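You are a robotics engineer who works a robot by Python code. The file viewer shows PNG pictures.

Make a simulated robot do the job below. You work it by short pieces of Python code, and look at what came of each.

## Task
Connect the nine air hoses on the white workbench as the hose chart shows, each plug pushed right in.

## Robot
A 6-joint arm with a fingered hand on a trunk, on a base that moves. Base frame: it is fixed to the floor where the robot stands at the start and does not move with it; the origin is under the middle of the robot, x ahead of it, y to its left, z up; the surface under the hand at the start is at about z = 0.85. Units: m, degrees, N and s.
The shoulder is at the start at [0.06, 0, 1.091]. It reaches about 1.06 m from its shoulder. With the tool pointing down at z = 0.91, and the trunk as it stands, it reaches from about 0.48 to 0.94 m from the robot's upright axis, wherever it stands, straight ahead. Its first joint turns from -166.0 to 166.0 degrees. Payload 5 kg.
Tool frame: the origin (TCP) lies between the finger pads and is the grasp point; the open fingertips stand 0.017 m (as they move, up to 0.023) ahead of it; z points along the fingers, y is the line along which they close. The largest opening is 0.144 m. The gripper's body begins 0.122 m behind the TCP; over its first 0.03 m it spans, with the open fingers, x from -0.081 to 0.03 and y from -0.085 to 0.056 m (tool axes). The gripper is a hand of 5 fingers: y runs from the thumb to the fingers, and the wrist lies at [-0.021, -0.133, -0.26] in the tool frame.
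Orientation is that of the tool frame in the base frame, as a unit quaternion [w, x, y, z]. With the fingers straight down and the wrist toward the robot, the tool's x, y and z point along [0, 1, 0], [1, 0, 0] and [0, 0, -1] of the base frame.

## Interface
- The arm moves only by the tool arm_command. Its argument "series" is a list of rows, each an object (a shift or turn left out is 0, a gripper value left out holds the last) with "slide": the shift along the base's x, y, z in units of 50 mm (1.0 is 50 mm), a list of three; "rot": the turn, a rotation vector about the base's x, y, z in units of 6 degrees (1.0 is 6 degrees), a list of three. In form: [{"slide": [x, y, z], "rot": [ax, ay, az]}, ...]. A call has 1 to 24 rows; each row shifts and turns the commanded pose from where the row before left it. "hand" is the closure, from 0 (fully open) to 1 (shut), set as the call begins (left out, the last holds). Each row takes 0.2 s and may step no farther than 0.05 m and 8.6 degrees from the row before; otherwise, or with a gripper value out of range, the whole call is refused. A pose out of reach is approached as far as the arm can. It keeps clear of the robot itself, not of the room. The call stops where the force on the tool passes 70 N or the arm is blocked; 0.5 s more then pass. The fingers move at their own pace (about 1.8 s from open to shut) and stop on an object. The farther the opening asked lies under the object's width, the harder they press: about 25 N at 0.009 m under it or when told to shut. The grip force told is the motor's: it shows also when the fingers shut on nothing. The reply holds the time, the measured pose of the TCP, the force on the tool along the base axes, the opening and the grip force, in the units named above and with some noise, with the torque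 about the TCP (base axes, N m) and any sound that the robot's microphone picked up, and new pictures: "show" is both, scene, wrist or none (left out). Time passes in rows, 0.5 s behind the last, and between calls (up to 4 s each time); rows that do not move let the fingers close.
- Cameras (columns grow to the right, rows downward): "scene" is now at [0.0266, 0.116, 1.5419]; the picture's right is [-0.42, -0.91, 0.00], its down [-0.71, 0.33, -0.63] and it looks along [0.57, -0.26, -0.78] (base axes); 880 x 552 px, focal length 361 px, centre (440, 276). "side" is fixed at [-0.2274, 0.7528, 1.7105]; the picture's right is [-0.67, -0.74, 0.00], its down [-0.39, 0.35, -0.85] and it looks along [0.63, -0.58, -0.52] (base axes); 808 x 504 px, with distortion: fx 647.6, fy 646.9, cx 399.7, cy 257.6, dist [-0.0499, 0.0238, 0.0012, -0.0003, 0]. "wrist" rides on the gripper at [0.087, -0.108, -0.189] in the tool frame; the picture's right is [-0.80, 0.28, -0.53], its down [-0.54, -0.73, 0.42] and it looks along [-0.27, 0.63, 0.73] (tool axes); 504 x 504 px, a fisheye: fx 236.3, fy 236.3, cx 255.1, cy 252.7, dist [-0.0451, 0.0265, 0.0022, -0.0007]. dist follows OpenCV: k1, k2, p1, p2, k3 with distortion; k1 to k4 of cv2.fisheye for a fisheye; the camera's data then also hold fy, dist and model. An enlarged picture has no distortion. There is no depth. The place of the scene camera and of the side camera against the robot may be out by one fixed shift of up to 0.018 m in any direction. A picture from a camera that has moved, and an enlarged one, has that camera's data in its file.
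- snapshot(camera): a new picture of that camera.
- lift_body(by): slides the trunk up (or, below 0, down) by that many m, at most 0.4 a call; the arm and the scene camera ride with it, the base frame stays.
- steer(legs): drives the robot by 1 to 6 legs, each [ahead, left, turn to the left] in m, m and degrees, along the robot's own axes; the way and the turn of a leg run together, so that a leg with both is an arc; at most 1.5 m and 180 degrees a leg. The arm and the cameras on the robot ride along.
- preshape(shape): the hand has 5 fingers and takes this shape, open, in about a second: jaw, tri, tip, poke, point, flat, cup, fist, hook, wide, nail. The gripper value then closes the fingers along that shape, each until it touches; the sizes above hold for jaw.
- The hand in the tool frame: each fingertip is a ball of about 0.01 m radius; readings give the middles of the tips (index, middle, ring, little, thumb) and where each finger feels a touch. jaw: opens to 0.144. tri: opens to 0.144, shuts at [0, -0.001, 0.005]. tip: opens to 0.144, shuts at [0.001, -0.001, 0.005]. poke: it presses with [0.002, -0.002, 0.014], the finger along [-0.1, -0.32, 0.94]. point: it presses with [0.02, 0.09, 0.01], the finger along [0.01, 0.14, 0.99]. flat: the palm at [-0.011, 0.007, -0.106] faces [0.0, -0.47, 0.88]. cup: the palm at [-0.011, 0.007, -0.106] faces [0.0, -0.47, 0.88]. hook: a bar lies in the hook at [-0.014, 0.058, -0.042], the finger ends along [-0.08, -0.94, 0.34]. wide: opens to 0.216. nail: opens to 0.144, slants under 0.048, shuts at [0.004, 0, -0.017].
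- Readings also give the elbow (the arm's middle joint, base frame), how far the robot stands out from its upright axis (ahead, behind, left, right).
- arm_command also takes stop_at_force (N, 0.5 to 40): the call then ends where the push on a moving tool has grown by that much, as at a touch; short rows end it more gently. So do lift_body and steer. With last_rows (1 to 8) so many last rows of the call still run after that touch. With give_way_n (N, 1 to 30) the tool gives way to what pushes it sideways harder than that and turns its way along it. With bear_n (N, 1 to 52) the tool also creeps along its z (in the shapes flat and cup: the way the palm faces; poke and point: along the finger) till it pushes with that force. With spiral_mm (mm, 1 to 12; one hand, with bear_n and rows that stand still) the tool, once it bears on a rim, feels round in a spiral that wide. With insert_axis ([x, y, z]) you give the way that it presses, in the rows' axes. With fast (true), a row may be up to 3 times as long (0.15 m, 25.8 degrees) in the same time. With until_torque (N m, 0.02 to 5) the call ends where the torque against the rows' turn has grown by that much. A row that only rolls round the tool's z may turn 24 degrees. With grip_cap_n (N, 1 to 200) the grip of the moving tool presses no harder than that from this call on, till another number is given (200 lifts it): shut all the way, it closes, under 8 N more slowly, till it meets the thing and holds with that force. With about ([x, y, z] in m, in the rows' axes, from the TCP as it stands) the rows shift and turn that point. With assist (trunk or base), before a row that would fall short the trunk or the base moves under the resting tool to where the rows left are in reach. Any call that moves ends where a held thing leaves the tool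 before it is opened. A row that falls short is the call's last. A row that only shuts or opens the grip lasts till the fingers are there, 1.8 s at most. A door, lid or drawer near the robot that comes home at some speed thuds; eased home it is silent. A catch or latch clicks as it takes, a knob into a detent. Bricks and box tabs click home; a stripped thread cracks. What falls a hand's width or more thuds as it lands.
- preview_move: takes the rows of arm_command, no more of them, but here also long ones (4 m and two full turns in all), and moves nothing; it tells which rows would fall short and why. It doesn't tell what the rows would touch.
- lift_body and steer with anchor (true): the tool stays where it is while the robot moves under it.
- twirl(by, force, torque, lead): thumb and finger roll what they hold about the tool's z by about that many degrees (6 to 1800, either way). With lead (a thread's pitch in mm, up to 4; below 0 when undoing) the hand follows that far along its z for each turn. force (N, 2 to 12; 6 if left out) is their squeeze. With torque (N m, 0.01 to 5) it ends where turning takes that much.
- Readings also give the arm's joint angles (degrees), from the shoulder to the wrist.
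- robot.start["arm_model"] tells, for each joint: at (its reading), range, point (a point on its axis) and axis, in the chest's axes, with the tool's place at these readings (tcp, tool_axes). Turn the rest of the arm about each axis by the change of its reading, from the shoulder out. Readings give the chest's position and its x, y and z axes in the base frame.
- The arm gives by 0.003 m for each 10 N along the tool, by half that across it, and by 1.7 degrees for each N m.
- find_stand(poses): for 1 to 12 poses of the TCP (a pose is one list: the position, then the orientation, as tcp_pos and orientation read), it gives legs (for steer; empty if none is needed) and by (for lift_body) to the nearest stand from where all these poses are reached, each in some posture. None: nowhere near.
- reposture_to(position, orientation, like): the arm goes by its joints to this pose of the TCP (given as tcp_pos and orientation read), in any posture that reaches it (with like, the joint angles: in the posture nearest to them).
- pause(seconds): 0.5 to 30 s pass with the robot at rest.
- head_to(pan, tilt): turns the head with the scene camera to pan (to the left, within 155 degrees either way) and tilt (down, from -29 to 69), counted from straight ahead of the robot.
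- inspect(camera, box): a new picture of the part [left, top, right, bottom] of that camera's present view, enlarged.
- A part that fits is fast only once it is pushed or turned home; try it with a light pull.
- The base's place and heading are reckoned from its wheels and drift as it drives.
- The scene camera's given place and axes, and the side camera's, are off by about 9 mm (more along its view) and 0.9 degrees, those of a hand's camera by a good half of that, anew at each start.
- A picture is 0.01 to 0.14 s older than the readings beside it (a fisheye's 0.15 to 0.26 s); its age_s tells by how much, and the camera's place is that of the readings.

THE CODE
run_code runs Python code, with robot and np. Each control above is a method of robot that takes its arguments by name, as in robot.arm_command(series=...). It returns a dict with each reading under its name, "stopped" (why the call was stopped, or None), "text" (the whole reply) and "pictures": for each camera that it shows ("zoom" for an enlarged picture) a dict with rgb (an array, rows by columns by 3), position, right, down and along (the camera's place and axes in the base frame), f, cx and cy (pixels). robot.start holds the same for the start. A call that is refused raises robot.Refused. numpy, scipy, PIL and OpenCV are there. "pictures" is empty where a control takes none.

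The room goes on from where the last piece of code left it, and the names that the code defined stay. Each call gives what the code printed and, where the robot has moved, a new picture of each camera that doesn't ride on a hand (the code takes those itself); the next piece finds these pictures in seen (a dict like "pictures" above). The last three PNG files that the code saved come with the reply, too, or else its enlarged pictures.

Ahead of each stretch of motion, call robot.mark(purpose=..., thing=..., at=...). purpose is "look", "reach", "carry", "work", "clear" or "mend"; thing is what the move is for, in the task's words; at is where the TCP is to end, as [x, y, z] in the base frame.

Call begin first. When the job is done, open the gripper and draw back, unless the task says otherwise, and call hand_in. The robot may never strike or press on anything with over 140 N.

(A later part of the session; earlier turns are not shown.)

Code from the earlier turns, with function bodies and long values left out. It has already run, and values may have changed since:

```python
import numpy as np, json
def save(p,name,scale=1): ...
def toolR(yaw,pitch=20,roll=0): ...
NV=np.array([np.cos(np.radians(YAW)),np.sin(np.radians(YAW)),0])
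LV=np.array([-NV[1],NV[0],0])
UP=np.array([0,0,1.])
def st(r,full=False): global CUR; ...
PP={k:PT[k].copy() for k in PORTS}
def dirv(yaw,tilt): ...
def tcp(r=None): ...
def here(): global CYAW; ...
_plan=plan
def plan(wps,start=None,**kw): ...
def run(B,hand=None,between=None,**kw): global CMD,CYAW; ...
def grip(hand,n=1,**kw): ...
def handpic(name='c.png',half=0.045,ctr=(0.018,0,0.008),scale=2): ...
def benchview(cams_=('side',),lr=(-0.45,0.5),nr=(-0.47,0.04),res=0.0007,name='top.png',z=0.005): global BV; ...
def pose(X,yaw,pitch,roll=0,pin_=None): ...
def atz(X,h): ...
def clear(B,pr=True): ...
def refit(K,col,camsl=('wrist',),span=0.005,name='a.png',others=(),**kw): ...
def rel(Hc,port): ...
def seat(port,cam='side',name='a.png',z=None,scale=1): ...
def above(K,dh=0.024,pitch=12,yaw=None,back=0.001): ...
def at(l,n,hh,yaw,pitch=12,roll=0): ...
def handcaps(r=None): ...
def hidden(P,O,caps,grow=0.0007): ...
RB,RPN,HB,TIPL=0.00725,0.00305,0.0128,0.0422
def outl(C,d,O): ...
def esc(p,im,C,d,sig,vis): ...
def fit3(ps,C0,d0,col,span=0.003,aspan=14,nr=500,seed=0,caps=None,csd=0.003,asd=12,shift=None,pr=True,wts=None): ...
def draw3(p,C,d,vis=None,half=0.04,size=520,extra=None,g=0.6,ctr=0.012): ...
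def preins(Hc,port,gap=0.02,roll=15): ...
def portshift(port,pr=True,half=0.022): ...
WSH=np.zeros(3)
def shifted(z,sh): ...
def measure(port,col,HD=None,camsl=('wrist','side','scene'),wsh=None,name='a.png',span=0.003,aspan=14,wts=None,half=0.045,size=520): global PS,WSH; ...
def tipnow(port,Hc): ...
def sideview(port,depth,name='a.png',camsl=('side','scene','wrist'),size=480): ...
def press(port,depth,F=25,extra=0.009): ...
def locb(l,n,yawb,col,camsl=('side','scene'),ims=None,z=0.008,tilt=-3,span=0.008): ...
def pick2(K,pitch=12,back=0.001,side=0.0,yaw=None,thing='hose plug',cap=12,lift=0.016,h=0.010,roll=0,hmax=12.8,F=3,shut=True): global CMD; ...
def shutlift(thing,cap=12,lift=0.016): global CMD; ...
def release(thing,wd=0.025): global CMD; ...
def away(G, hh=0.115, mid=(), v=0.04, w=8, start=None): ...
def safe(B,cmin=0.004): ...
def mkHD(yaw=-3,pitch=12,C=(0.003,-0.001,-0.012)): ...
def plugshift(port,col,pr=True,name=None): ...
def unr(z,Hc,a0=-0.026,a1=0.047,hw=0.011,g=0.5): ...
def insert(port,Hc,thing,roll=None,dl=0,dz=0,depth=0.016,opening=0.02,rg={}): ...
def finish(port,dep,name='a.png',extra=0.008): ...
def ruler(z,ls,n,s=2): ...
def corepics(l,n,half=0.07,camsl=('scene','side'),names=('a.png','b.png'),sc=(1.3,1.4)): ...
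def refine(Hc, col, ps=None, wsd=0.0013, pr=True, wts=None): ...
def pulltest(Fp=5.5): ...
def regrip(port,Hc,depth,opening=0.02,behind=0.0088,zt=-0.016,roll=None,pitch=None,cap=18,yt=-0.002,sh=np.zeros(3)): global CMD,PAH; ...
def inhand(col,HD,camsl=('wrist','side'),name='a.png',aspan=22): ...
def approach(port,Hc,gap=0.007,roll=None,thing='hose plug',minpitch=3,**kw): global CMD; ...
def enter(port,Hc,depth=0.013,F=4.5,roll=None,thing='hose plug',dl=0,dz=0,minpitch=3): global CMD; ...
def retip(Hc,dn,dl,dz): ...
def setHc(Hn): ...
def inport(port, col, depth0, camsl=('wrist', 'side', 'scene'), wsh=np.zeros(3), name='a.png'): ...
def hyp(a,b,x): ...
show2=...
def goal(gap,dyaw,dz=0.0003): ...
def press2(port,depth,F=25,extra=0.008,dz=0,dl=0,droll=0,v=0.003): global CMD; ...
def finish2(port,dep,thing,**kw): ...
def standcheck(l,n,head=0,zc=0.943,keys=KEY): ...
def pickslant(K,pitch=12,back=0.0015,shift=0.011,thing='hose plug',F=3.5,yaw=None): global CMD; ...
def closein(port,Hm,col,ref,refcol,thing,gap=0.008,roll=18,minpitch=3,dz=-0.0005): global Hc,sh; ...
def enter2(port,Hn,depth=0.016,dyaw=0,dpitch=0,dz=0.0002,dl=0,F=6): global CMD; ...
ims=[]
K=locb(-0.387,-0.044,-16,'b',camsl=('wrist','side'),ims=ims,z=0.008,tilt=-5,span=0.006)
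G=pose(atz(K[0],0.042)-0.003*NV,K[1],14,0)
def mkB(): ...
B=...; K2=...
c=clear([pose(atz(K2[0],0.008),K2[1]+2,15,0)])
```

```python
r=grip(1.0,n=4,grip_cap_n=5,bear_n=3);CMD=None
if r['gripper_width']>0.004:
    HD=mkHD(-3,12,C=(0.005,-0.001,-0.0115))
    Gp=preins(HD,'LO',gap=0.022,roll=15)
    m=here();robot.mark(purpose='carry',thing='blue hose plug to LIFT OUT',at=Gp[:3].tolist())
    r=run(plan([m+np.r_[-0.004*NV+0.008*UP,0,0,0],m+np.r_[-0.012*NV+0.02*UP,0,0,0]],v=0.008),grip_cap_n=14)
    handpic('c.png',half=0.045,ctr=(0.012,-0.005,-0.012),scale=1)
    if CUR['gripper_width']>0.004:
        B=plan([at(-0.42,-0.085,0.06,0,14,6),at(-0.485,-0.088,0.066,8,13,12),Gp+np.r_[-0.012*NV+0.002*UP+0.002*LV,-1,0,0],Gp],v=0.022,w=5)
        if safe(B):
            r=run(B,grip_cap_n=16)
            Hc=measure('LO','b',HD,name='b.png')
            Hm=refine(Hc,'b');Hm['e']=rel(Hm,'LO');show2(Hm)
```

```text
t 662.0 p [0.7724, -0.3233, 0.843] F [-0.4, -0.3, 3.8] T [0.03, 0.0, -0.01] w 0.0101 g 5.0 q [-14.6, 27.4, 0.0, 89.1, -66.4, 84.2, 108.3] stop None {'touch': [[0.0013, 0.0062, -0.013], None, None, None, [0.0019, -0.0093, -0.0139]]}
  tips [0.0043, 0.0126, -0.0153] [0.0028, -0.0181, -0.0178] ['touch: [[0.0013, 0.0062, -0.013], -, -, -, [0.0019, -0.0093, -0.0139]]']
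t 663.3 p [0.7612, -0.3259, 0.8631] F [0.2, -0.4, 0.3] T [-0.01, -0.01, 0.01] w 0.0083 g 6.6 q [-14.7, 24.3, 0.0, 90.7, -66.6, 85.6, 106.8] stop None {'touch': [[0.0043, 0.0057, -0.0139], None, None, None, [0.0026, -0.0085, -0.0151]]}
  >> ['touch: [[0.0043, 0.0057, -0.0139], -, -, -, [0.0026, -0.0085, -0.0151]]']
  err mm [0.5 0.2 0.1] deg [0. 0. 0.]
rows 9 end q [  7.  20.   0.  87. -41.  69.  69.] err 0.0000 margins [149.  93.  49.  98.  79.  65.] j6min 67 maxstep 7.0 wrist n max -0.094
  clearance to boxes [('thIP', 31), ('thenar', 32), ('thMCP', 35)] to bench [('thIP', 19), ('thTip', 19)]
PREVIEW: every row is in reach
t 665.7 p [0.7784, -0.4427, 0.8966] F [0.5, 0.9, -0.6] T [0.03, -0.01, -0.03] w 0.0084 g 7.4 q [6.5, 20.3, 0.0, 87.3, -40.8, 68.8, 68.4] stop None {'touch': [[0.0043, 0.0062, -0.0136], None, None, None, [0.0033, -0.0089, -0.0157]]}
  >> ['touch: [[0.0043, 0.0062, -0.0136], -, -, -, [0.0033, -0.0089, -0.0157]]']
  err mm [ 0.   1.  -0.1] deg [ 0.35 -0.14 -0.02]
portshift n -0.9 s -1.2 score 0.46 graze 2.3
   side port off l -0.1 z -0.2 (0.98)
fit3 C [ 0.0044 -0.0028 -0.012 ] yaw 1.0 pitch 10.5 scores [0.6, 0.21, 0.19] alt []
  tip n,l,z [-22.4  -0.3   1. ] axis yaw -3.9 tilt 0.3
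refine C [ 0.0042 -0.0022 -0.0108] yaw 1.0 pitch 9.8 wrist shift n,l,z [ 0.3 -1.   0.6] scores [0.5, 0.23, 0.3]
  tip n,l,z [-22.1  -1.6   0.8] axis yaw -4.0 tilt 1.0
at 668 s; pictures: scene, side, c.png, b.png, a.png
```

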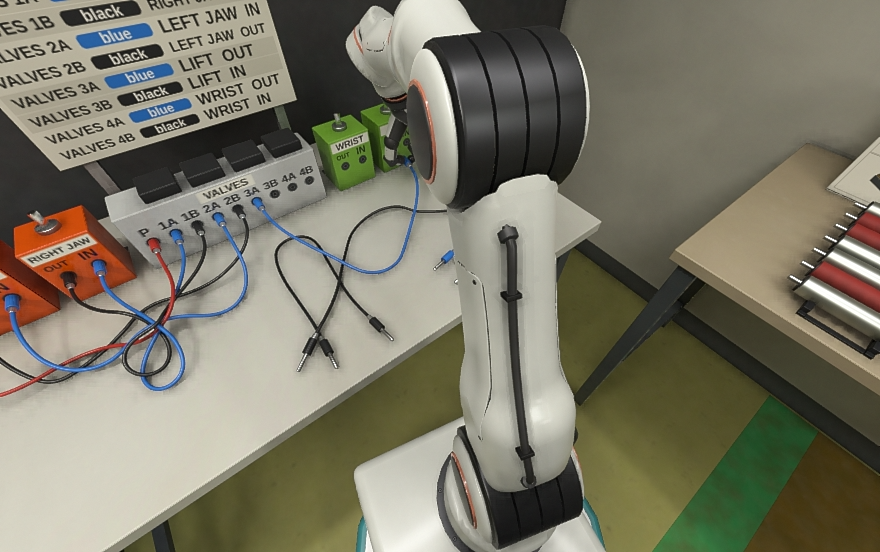

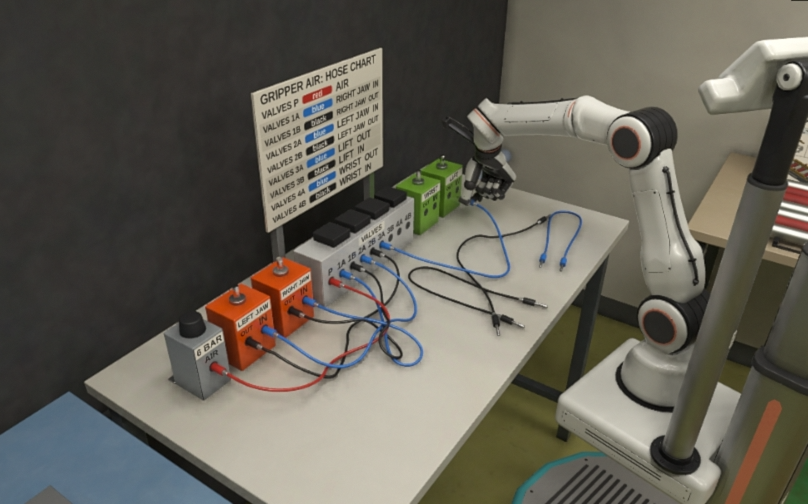

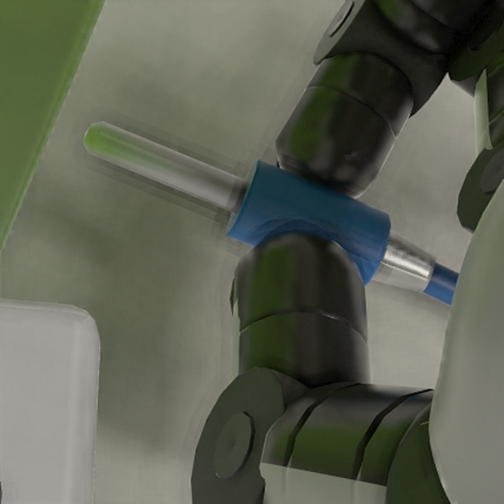

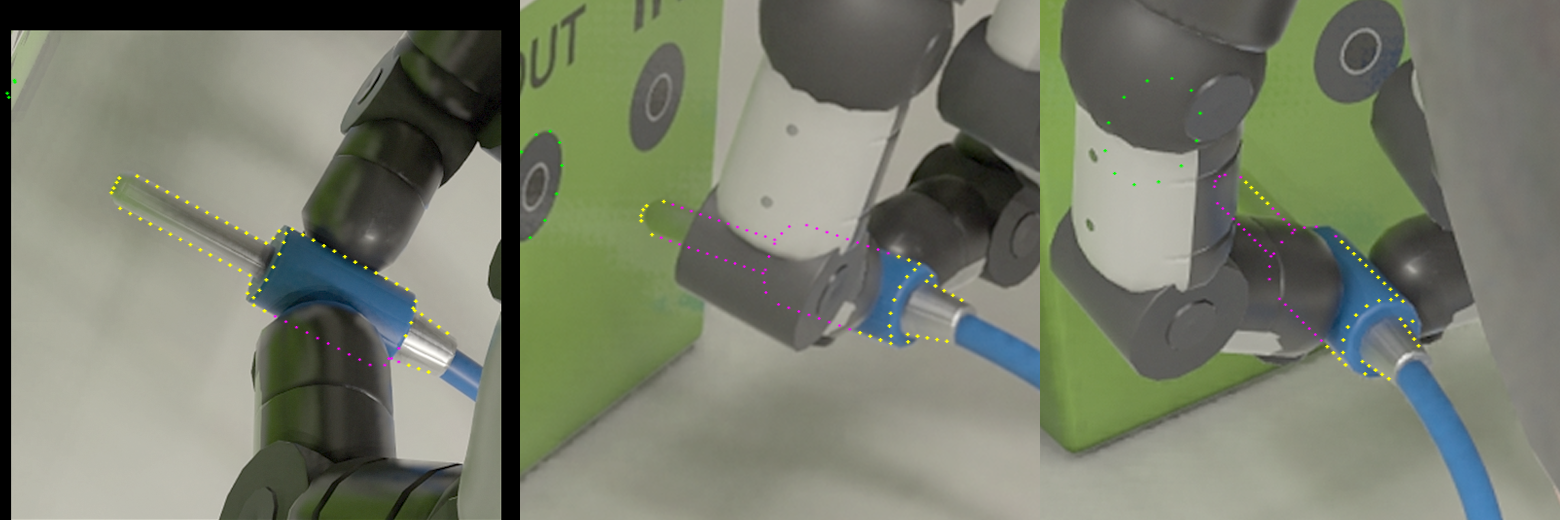

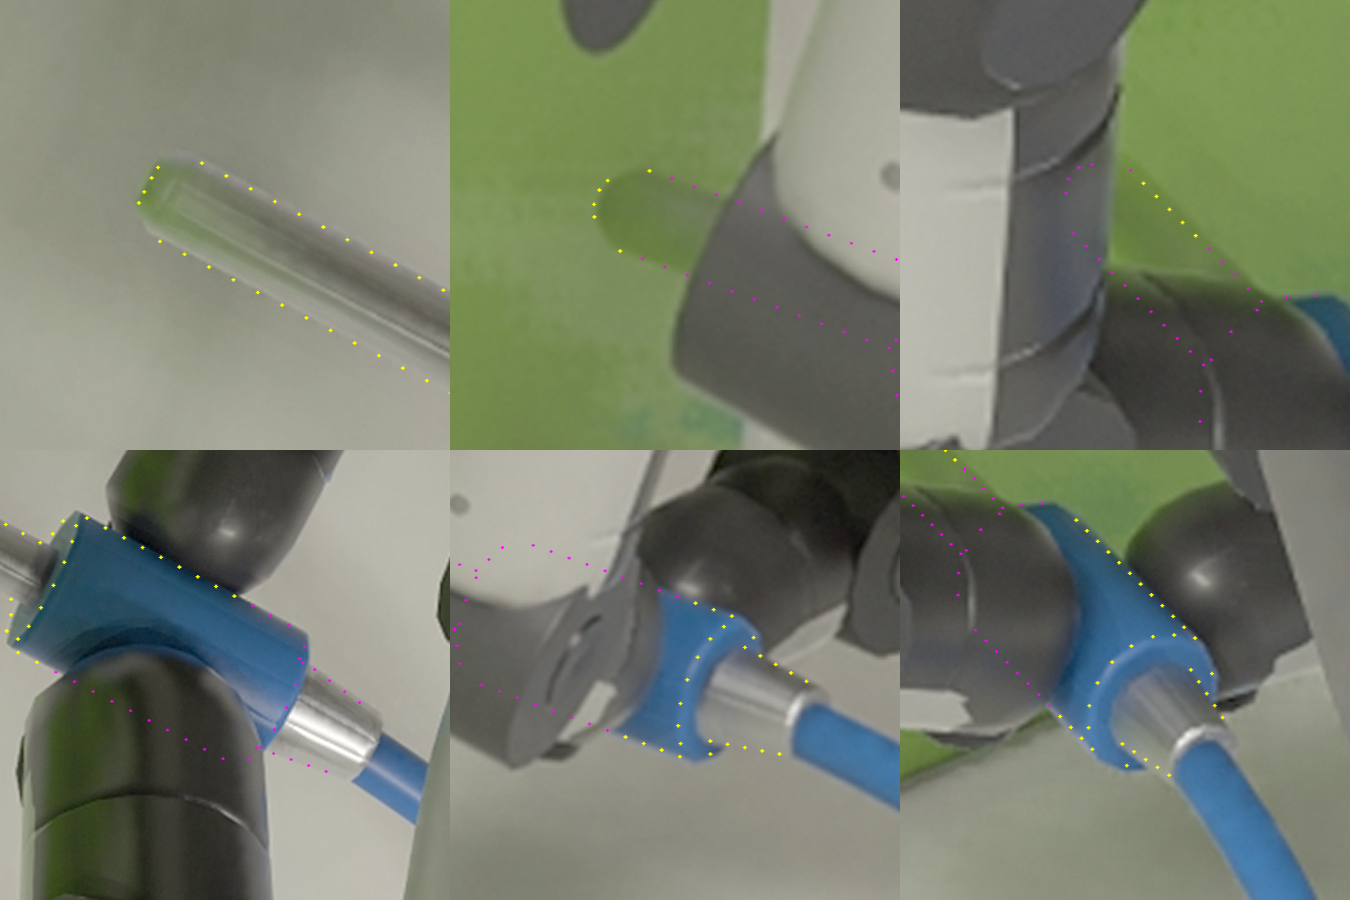

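```python
Hn=setHc(retip(Hm,0,0.5,0));
Hm=closein('LO',Hn,'b',None,None,'blue hose plug',gap=0.009,roll=15,dz=-0.0003)
```

```text
rows 3 end q [  7.  23.   0.  84. -40.  70.  64.] err 0.0000 margins [157.  95.  60. 123.  94. 104.] j6min 69 maxstep 2.0 wrist n max -0.120
  clearance to boxes [('thenar', 40), ('ixMCP', 42), ('thTip', 43)] to bench [('ixDIP', 47), ('ixTip', 47)]
PREVIEW: every row is in reach
t 673.6 p [0.7903, -0.4417, 0.8956] F [0.5, 0.5, -0.1] T [-0.02, 0.05, 0.0] w 0.0089 g 7.4 q [6.6, 22.1, 0.0, 84.7, -39.8, 68.6, 64.5] stop None {'touch': [[0.0056, 0.0059, -0.0142], None, None, None, [0.0043, -0.0081, -0.0152]]}
  >> ['touch: [[0.0056, 0.0059, -0.0142], -, -, -, [0.0043, -0.0081, -0.0152]]']
  err mm [-0.9 -0.4 -0.6] deg [-0.12  0.75 -0.03]
portshift n -1.7 s -4.6 score 0.30 graze -0.2
  port not found in wrist, keeping old shift
   side port off l -0.1 z -0.2 (0.98)
fit3 C [ 0.0053 -0.0025 -0.0107] yaw 3.1 pitch -0.4 scores [0.59, 0.23, 0.19] alt []
  tip n,l,z [-10.2  -3.2   5.9] axis yaw -5.5 tilt 10.0
refine C [ 0.0052 -0.0019 -0.0098] yaw 3.1 pitch -0.4 wrist shift n,l,z [ 0.  -0.6  0.6] scores [0.54, 0.27, 0.32]
  tip n,l,z [-10.1  -4.1   5.4] axis yaw -5.5 tilt 10.0
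at 676 s; pictures: scene, side, a.png
```

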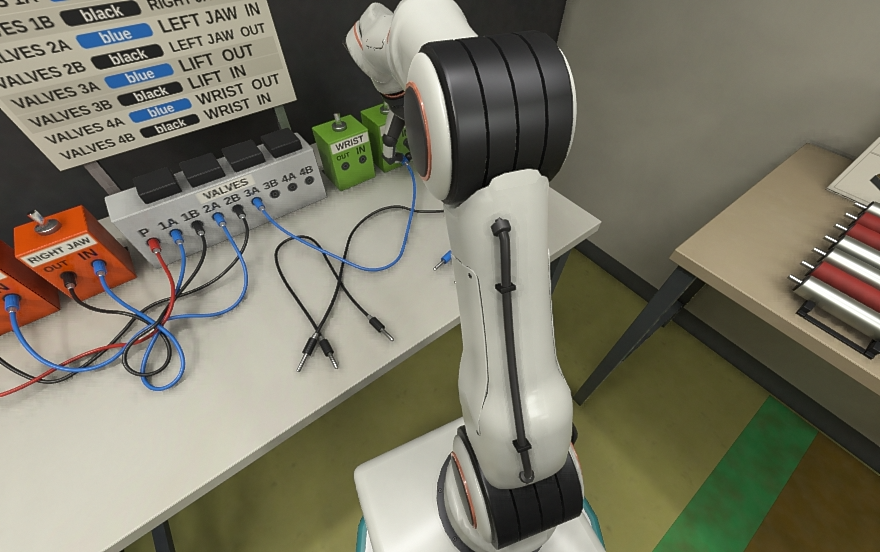

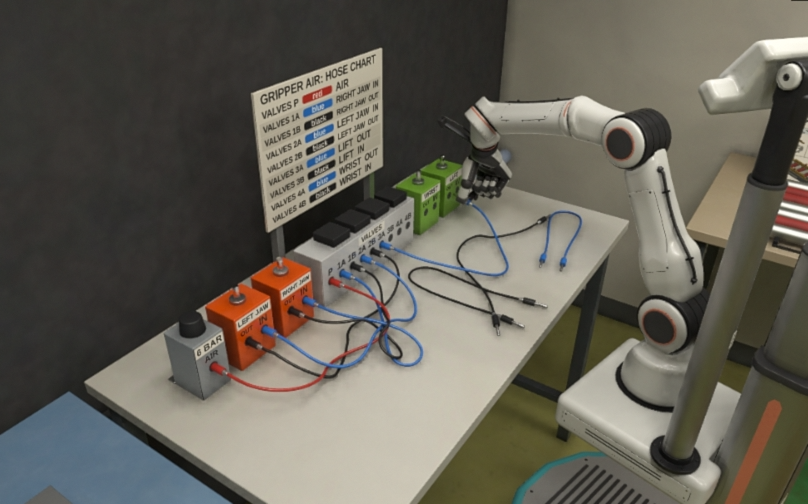

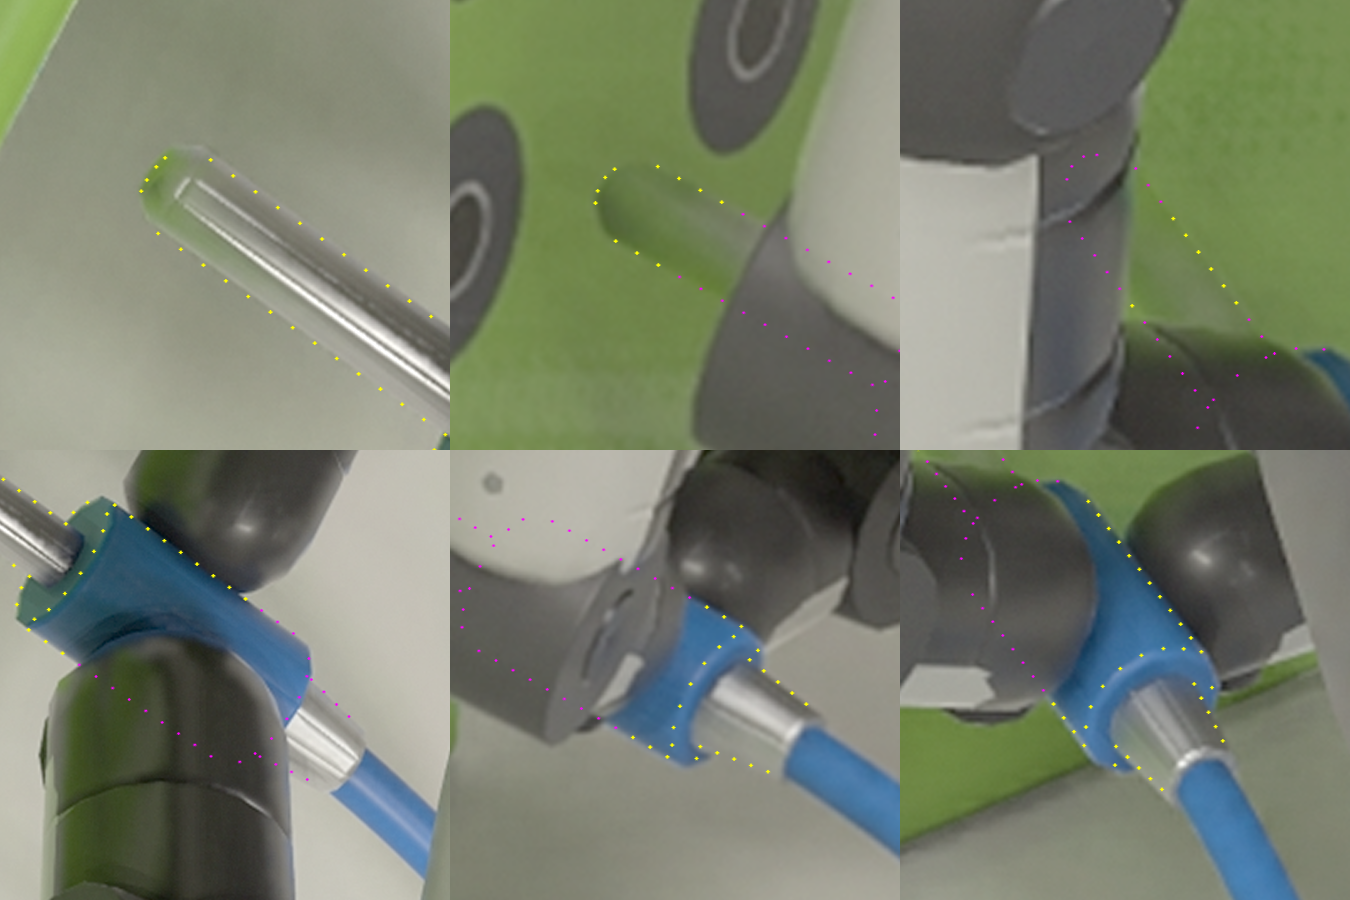

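```python
Hc=measure('LO','b',Hm,wsh=WSH,span=0.0015,aspan=7,name=None)
Hm=refine(Hc,'b');Hm['e']=rel(Hm,'LO');show2(Hm)
```

```text
side port off l -0.1 z -0.2 (0.98)
fit3 C [ 0.0053 -0.0023 -0.0099] yaw 2.0 pitch -2.0 scores [0.59, 0.23, 0.19] alt [(0.01, [-0.4, 0.3, 0.3]), (0.044, [0.5, -1.1, -4.1]), (0.065, [0.6, -1.8, -6.1])]
  tip n,l,z [-10.2  -2.6   6.5] axis yaw -4.8 tilt 11.9
refine C [ 0.0052 -0.002  -0.009 ] yaw 2.3 pitch -2.2 wrist shift n,l,z [ 0.  -0.8  0.5] scores [0.56, 0.26, 0.32]
  tip n,l,z [-10.1  -3.7   6.1] axis yaw -5.2 tilt 11.9
at 682 s; pictures: a.png
```

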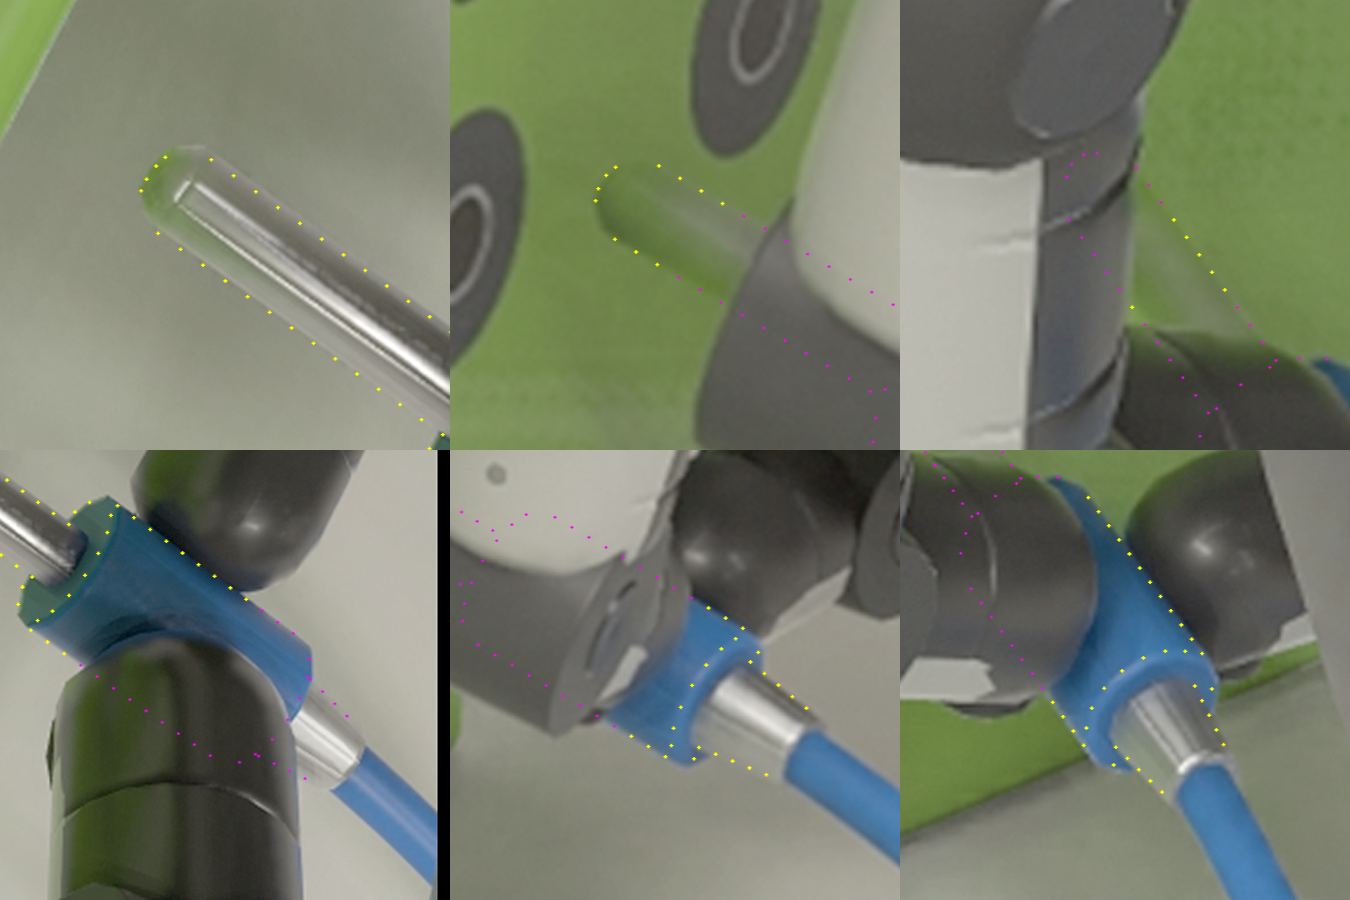

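```python
def enter3(port,Hn,pitch=3,dyaw=0,dz=-0.0004,dl=0,depth=0.016,F=6.5,roll=None,sag=0.0005):
    global CMD
    m=here();s=Hn.get('dl',np.zeros(3));A=m.copy();A[3]+=dyaw;A[4]=pitch
    if roll is not None: A[5]=roll
    R=toolR(*A[3:])
    def bytip(n): G=A.copy();G[:3]=PP[port]+n*NV+dz*UP+dl*LV-R@Hn['tip']-s;return G
    def byc(n): G=A.copy();G[:3]=PP[port]+(n-TIPL)*NV+sag*UP-R@Hn['C']-s;return G
    G1=bytip(-0.003);G2=bytip(0.002);G3=byc(0.009);G4=byc(depth)
    B=np.vstack([_plan([G1],start=m,v=0.005,w=3,ease=False,nmin=2),_plan([G2],start=G1,v=0.003,ease=False)[1:],_plan([G3],start=G2,v=0.003,ease=False)[1:],_plan([G4],start=G3,v=0.003,ease=False)[1:]])
    if clear(B)<0.002: print('TOO CLOSE');return None
    r=run(B,stop_at_force=F);CMD=None;p,R=tcp();e=np.array([NV,LV,UP])@(p+R@Hn['C']+s-PP[port])*1000+[TIPL*1000,0,0]
    print('  depth, centre l,z',e.round(1),'F n,l,z',(np.array([NV,LV,UP])@CUR['wrist_force']).round(1));sideview(port,e[0]/1000,name='a.png');return e
Hn=setHc(retip(Hm,0,0.4,0.4))
e=enter3('LO',Hn,pitch=3,dyaw=2,sag=0.001)
```

```text
clearance to boxes [('ixMCP', 8), ('thenar', 13), ('ixPIP', 13)] to bench [('ixDIP', 45), ('ixTip', 45)]
t 686.8 p [0.814, -0.4368, 0.9001] F [-2.7, -0.8, -0.4] T [0.02, -0.04, -0.03] w 0.0063 g 16.1 q [5.2, 31.5, 0.0, 69.3, -45.1, 82.9, 52.3] stop None {'touch': [[0.0005, 0.0049, -0.0094], None, None, None, [-0.001, -0.0096, -0.0081]]}
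  >> ['touch: [[0.0005, 0.0049, -0.0094], -, -, -, [-0.001, -0.0096, -0.0081]]']
  err mm [ 0.5 -0.1  0.4] deg [ 0.14 -0.22 -0.27]
  depth, centre l,z [16.5 -0.2  1.4] F n,l,z [-2.8 -0.1 -0.4]
at 687 s; pictures: scene, side, a.png
```

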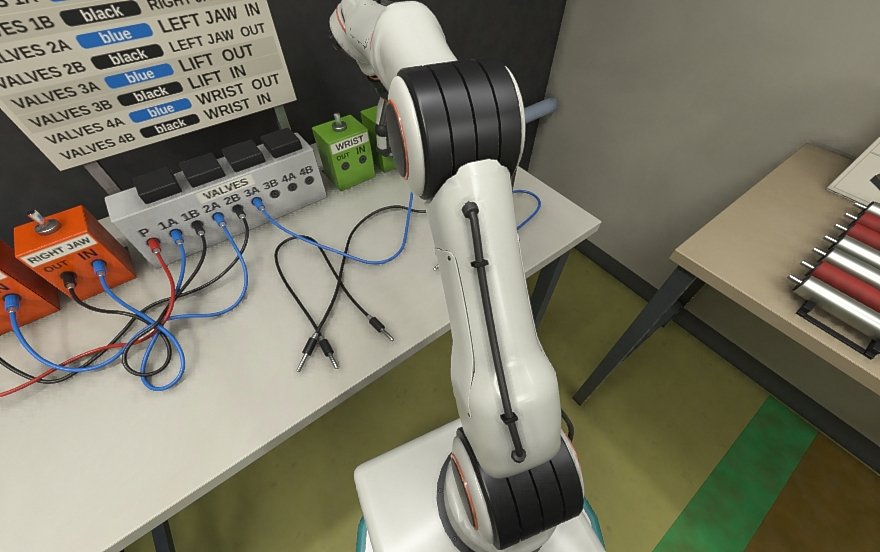

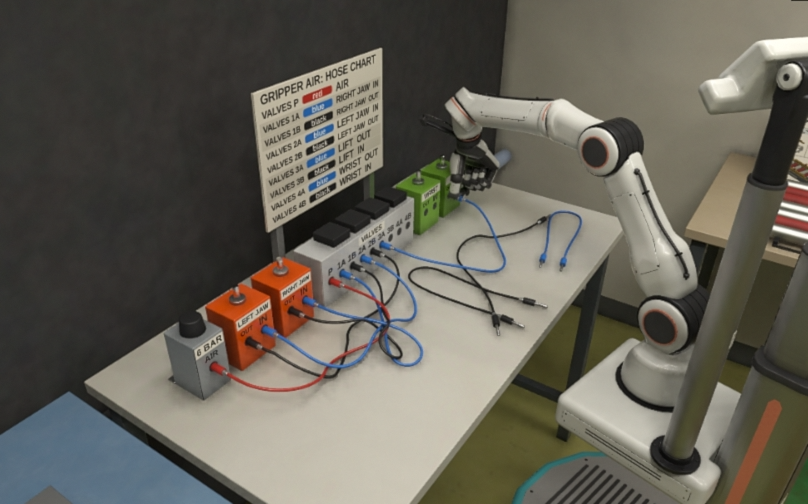

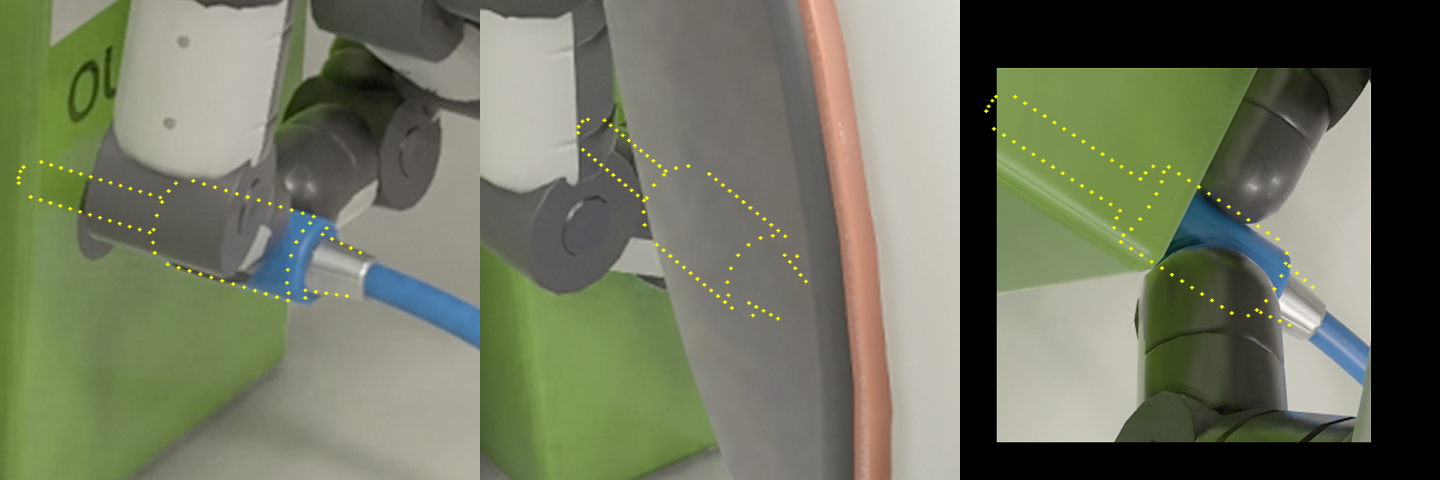

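```python
dep=0.0152
r=regrip('LO',Hn,dep,behind=0.0096,zt=-0.0160,cap=15,pitch=11,roll=15)
d2,Cp,dp=inport('LO','b',dep,wsh=WSH)
```

```text
t 689.2 p [0.7952, -0.4404, 0.8923] F [-0.5, -0.8, 0.0] T [-0.01, -0.02, 0.03] w 0.0198 g 0.1 q [6.5, 22.9, 0.0, 84.2, -39.9, 68.5, 66.3] stop None {}
  err mm [ 0.7 -0.6 -0. ] deg [0.27 0.15 0.25]
t 690.7 p [0.7951, -0.4404, 0.8922] F [-0.5, -0.2, -0.8] T [0.02, -0.04, -0.01] w 0.0023 g 15.1 q [6.5, 22.9, 0.0, 84.1, -39.9, 68.6, 66.3] stop None {'touch': [[0.0059, 0.0019, -0.0167], None, None, None, [0.0039, -0.0057, -0.0168]]}
  tips [0.0049, 0.0091, -0.016] [0.003, -0.0155, -0.018] ['touch: [[0.0059, 0.0019, -0.0167], -, -, -, [0.0039, -0.0057, -0.0168]]']
  port axis in tool [ 0.0035 -0.0028 -0.016 ]
inport depth 14.8 yaw -0.0 tilt 0.5 centre off l,z [ 0.  -0.3] [np.float64(0.62), np.float64(0.62), np.float64(0.62), np.float64(0.62)]
at 691 s; pictures: scene, side, a.png
```

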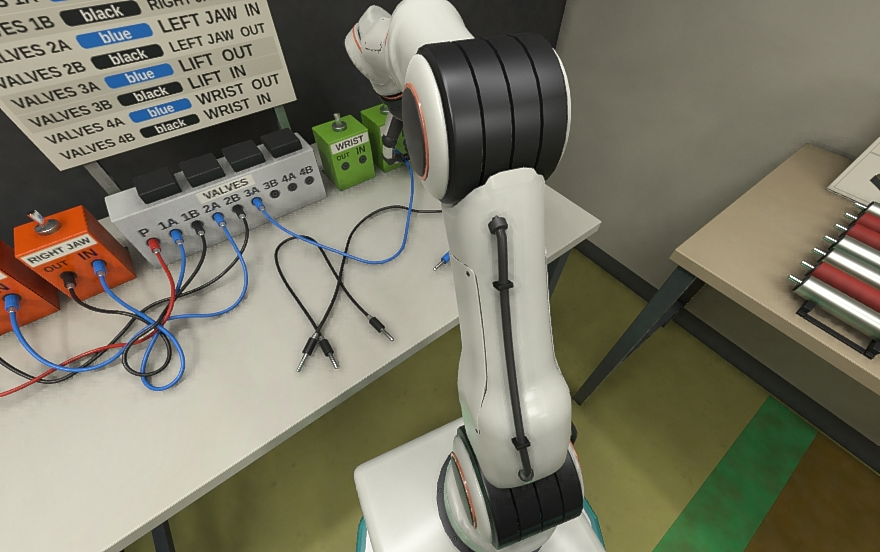

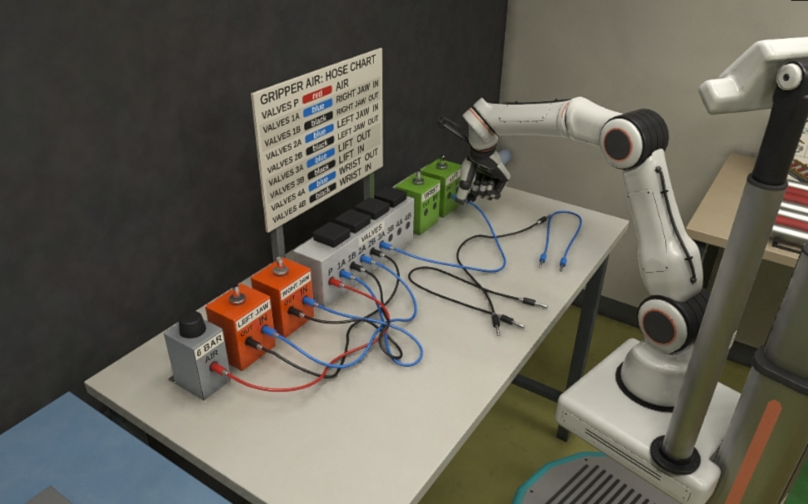

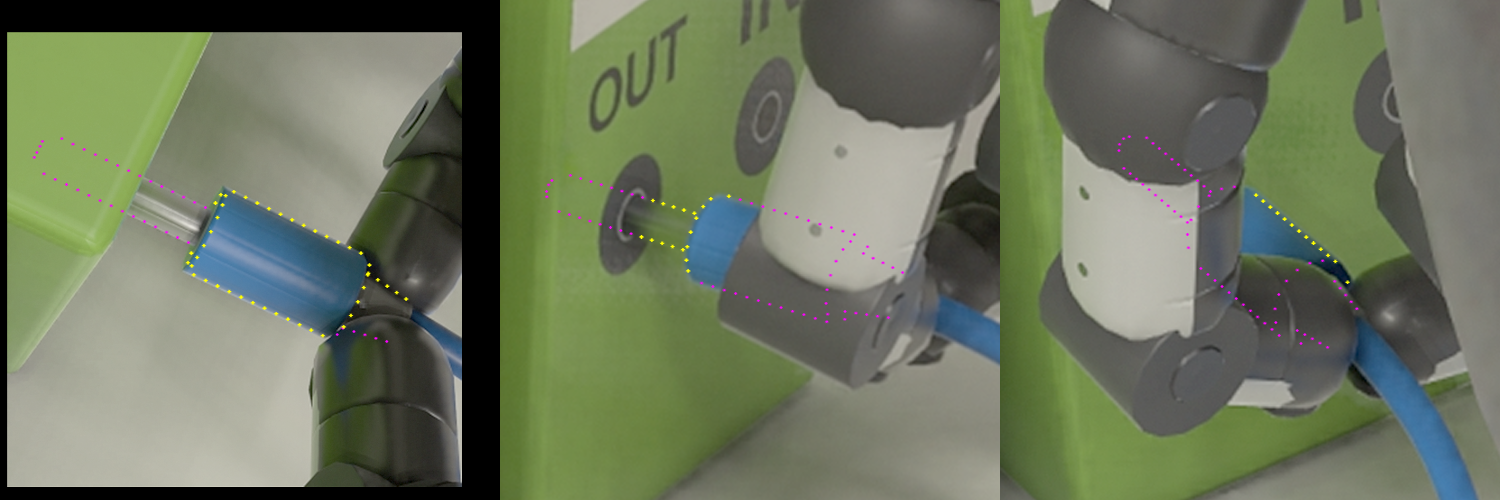

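```python
sn=finish2('LO',0.0142,'blue hose plug',dz=0.0003)
o=benchview(('side',),lr=(-0.8,-0.05),nr=(-0.45,0.04),res=0.0006)
ims=[]
K=locb(-0.618,-0.232,-98,'k',camsl=('side','wrist'),ims=ims,z=0.0075,tilt=-3,span=0.008)
save(np.hstack(ims),'c.png',1.5)
```

```text
t 692.6 p [0.812, -0.4366, 0.8916] F [-19.9, -4.1, 0.1] T [0.05, -0.3, -0.16] w 0.0023 g 14.8 q [5.9, 25.9, 0.0, 79.9, -40.3, 70.4, 66.1] stop None {'touch': [[0.0081, 0.0037, -0.0159], None, None, None, [0.002, -0.006, -0.0168]], 'heard': 'snap'}
  >> ['touch: [[0.0081, 0.0037, -0.0159], -, -, -, [0.002, -0.006, -0.0168]]', 'heard: snap']
  err mm [-5.7 -1.6 -0.9] deg [-0.41  0.31  0.12]
  moved n,l,z [17.2 -0.3 -0.6] F n,l,z [-20.3   0.7   0.1]
snap True
t 693.7 p [0.807, -0.4374, 0.8923] F [5.6, 0.2, 0.2] T [0.0, 0.04, 0.02] w 0.0023 g 15.1 q [6.0, 25.0, 0.0, 81.1, -40.2, 69.8, 65.9] stop None {'touch': [[0.0064, 0.0024, -0.0168], None, None, None, [0.0034, -0.006, -0.017]]}
  >> ['touch: [[0.0064, 0.0024, -0.0168], -, -, -, [0.0034, -0.006, -0.017]]']
  err mm [6.3 1.9 0.7] deg [ 0.44 -0.18 -0.02]
  moved n,l,z [-5.   0.4  0.7] F n,l,z [ 5.5 -1.1  0.2]
pull 5.5
loc [ 0.6375 -0.5834  0.861 ] yaw -86.9 tilt 0.8 score 0.30 bench [-0.6106 -0.2364  0.0102]
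at 694 s; pictures: scene, side, a.png, top0.png, c.png
```

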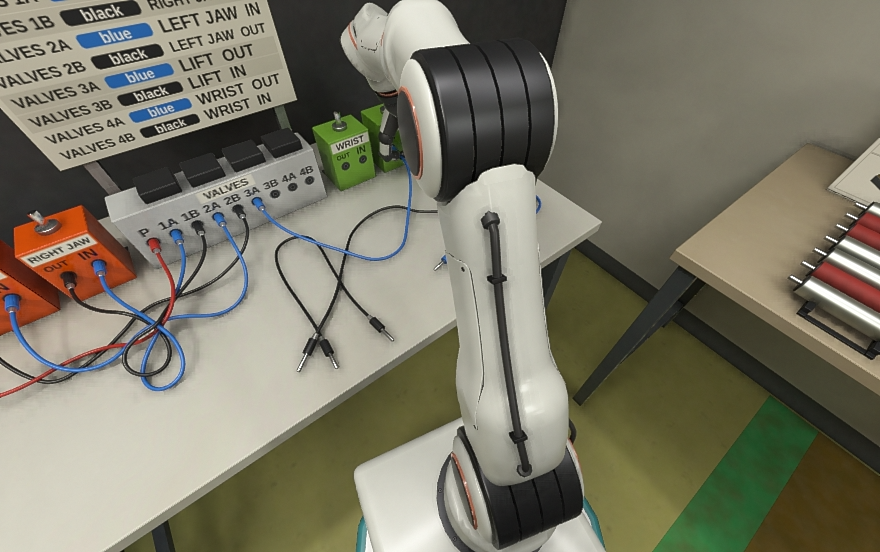

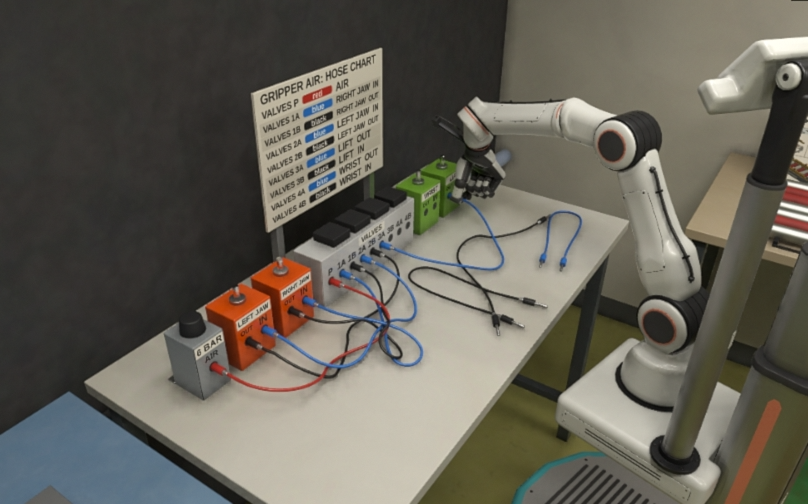

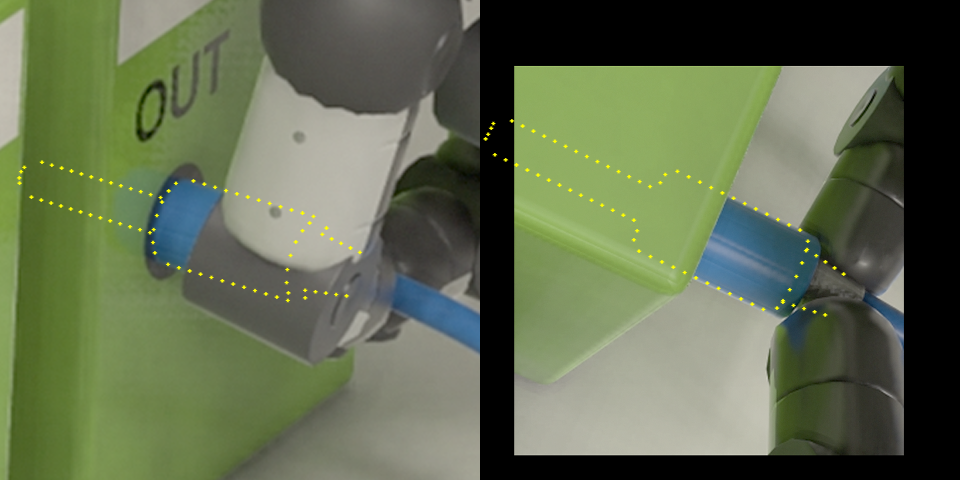

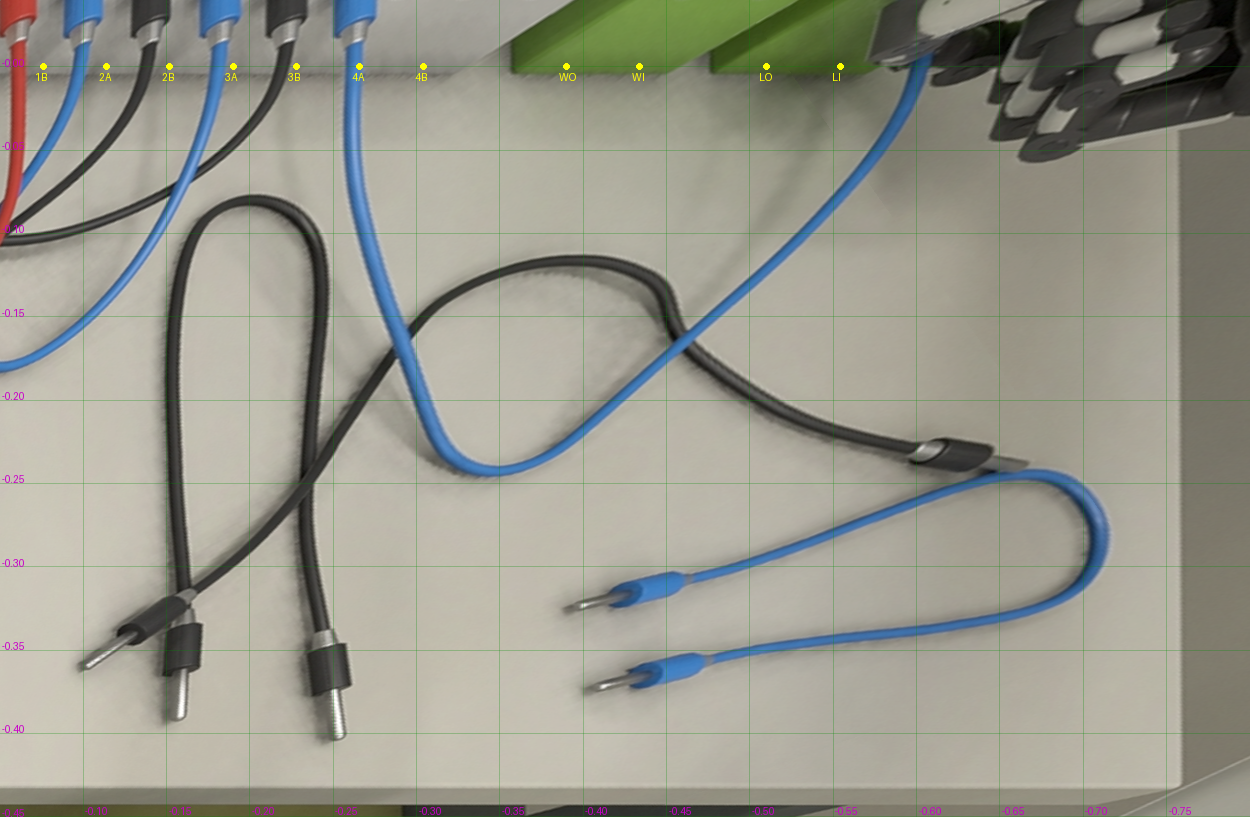

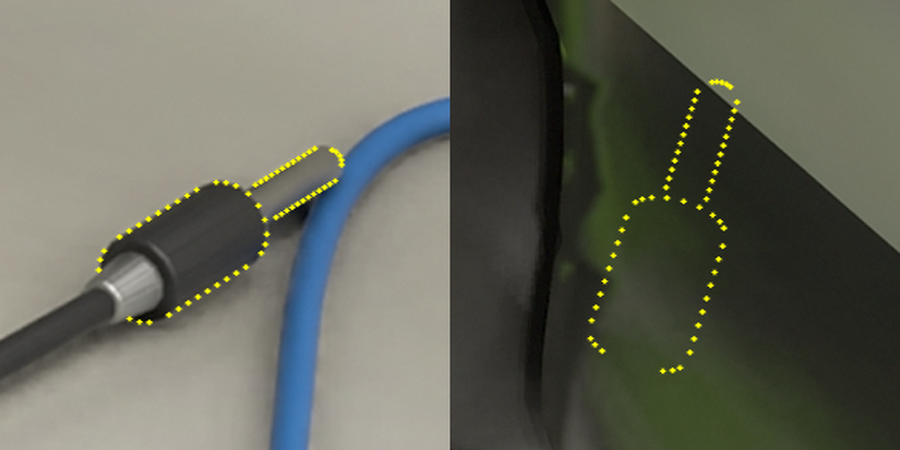

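```python
K=locb(-0.616,-0.234,-100,'k',camsl=('side',),z=0.0072,tilt=0,span=0.006)
G=pose(atz(K[0],0.042)+0.003*dirv(K[1]+90,0),K[1],13,0)
B=away(G,hh=0.105,mid=[at(-0.56,-0.14,0.11,-28,12,10)],w=8)
if safe(B):
    release('blue hose plug in LIFT OUT',0.024)
    B=away(G,hh=0.105,mid=[at(-0.56,-0.14,0.11,-28,12,10)],w=8)
    robot.mark(purpose='reach',thing='black hose plug for LIFT IN',at=G[:3].tolist());r=run(B)
    K2=refit(K,'k',camsl=('wrist','side'),span=0.004)
    seat('LO',name='b.png',scale=0.6)
```

```text
loc [ 0.6406 -0.5882  0.858 ] yaw -87.1 tilt 1.0 score 0.57 bench [-0.616  -0.2345  0.0072]
rows 15 end q [ 15.  38.   0.  67. -73. 136. 115.] err 0.0000 margins [149.  80.  62.  88.  24.  57.] j6min 70 maxstep 7.0 wrist n max -0.086
  clearance to boxes [('thenar', 25), ('thTip', 26), ('thIP', 27)] to bench [('thIP', 32), ('thTip', 32)]
PREVIEW: every row is in reach
t 696.3 p [0.8069, -0.4372, 0.8923] F [-0.1, -0.4, -0.5] T [-0.02, 0.0, -0.01] w 0.0251 g 0.2 q [6.0, 25.1, 0.0, 80.9, -40.3, 70.0, 65.9] stop None {}
  tips [0.0041, 0.0228, -0.0161] [0.0034, -0.0241, -0.018] []
t 699.8 p [0.64, -0.5882, 0.8756] F [-0.1, -0.2, 1.0] T [-0.02, 0.01, -0.08] w 0.0251 g 0.1 q [15.3, 38.2, 0.0, 67.4, -73.0, 136.2, 115.3] stop None {}
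  err mm [-2.6  0.2 -0.3] deg [-0.06  0.15 -0.  ]
refit [ 0.6404 -0.5882  0.8581] -89.5 2.1 score 0.26 moved mm [-0.2 -0.1  0.1] bench [-0.616  -0.2347  0.0073]
at 700 s; pictures: scene, side, a.png, b.png
```

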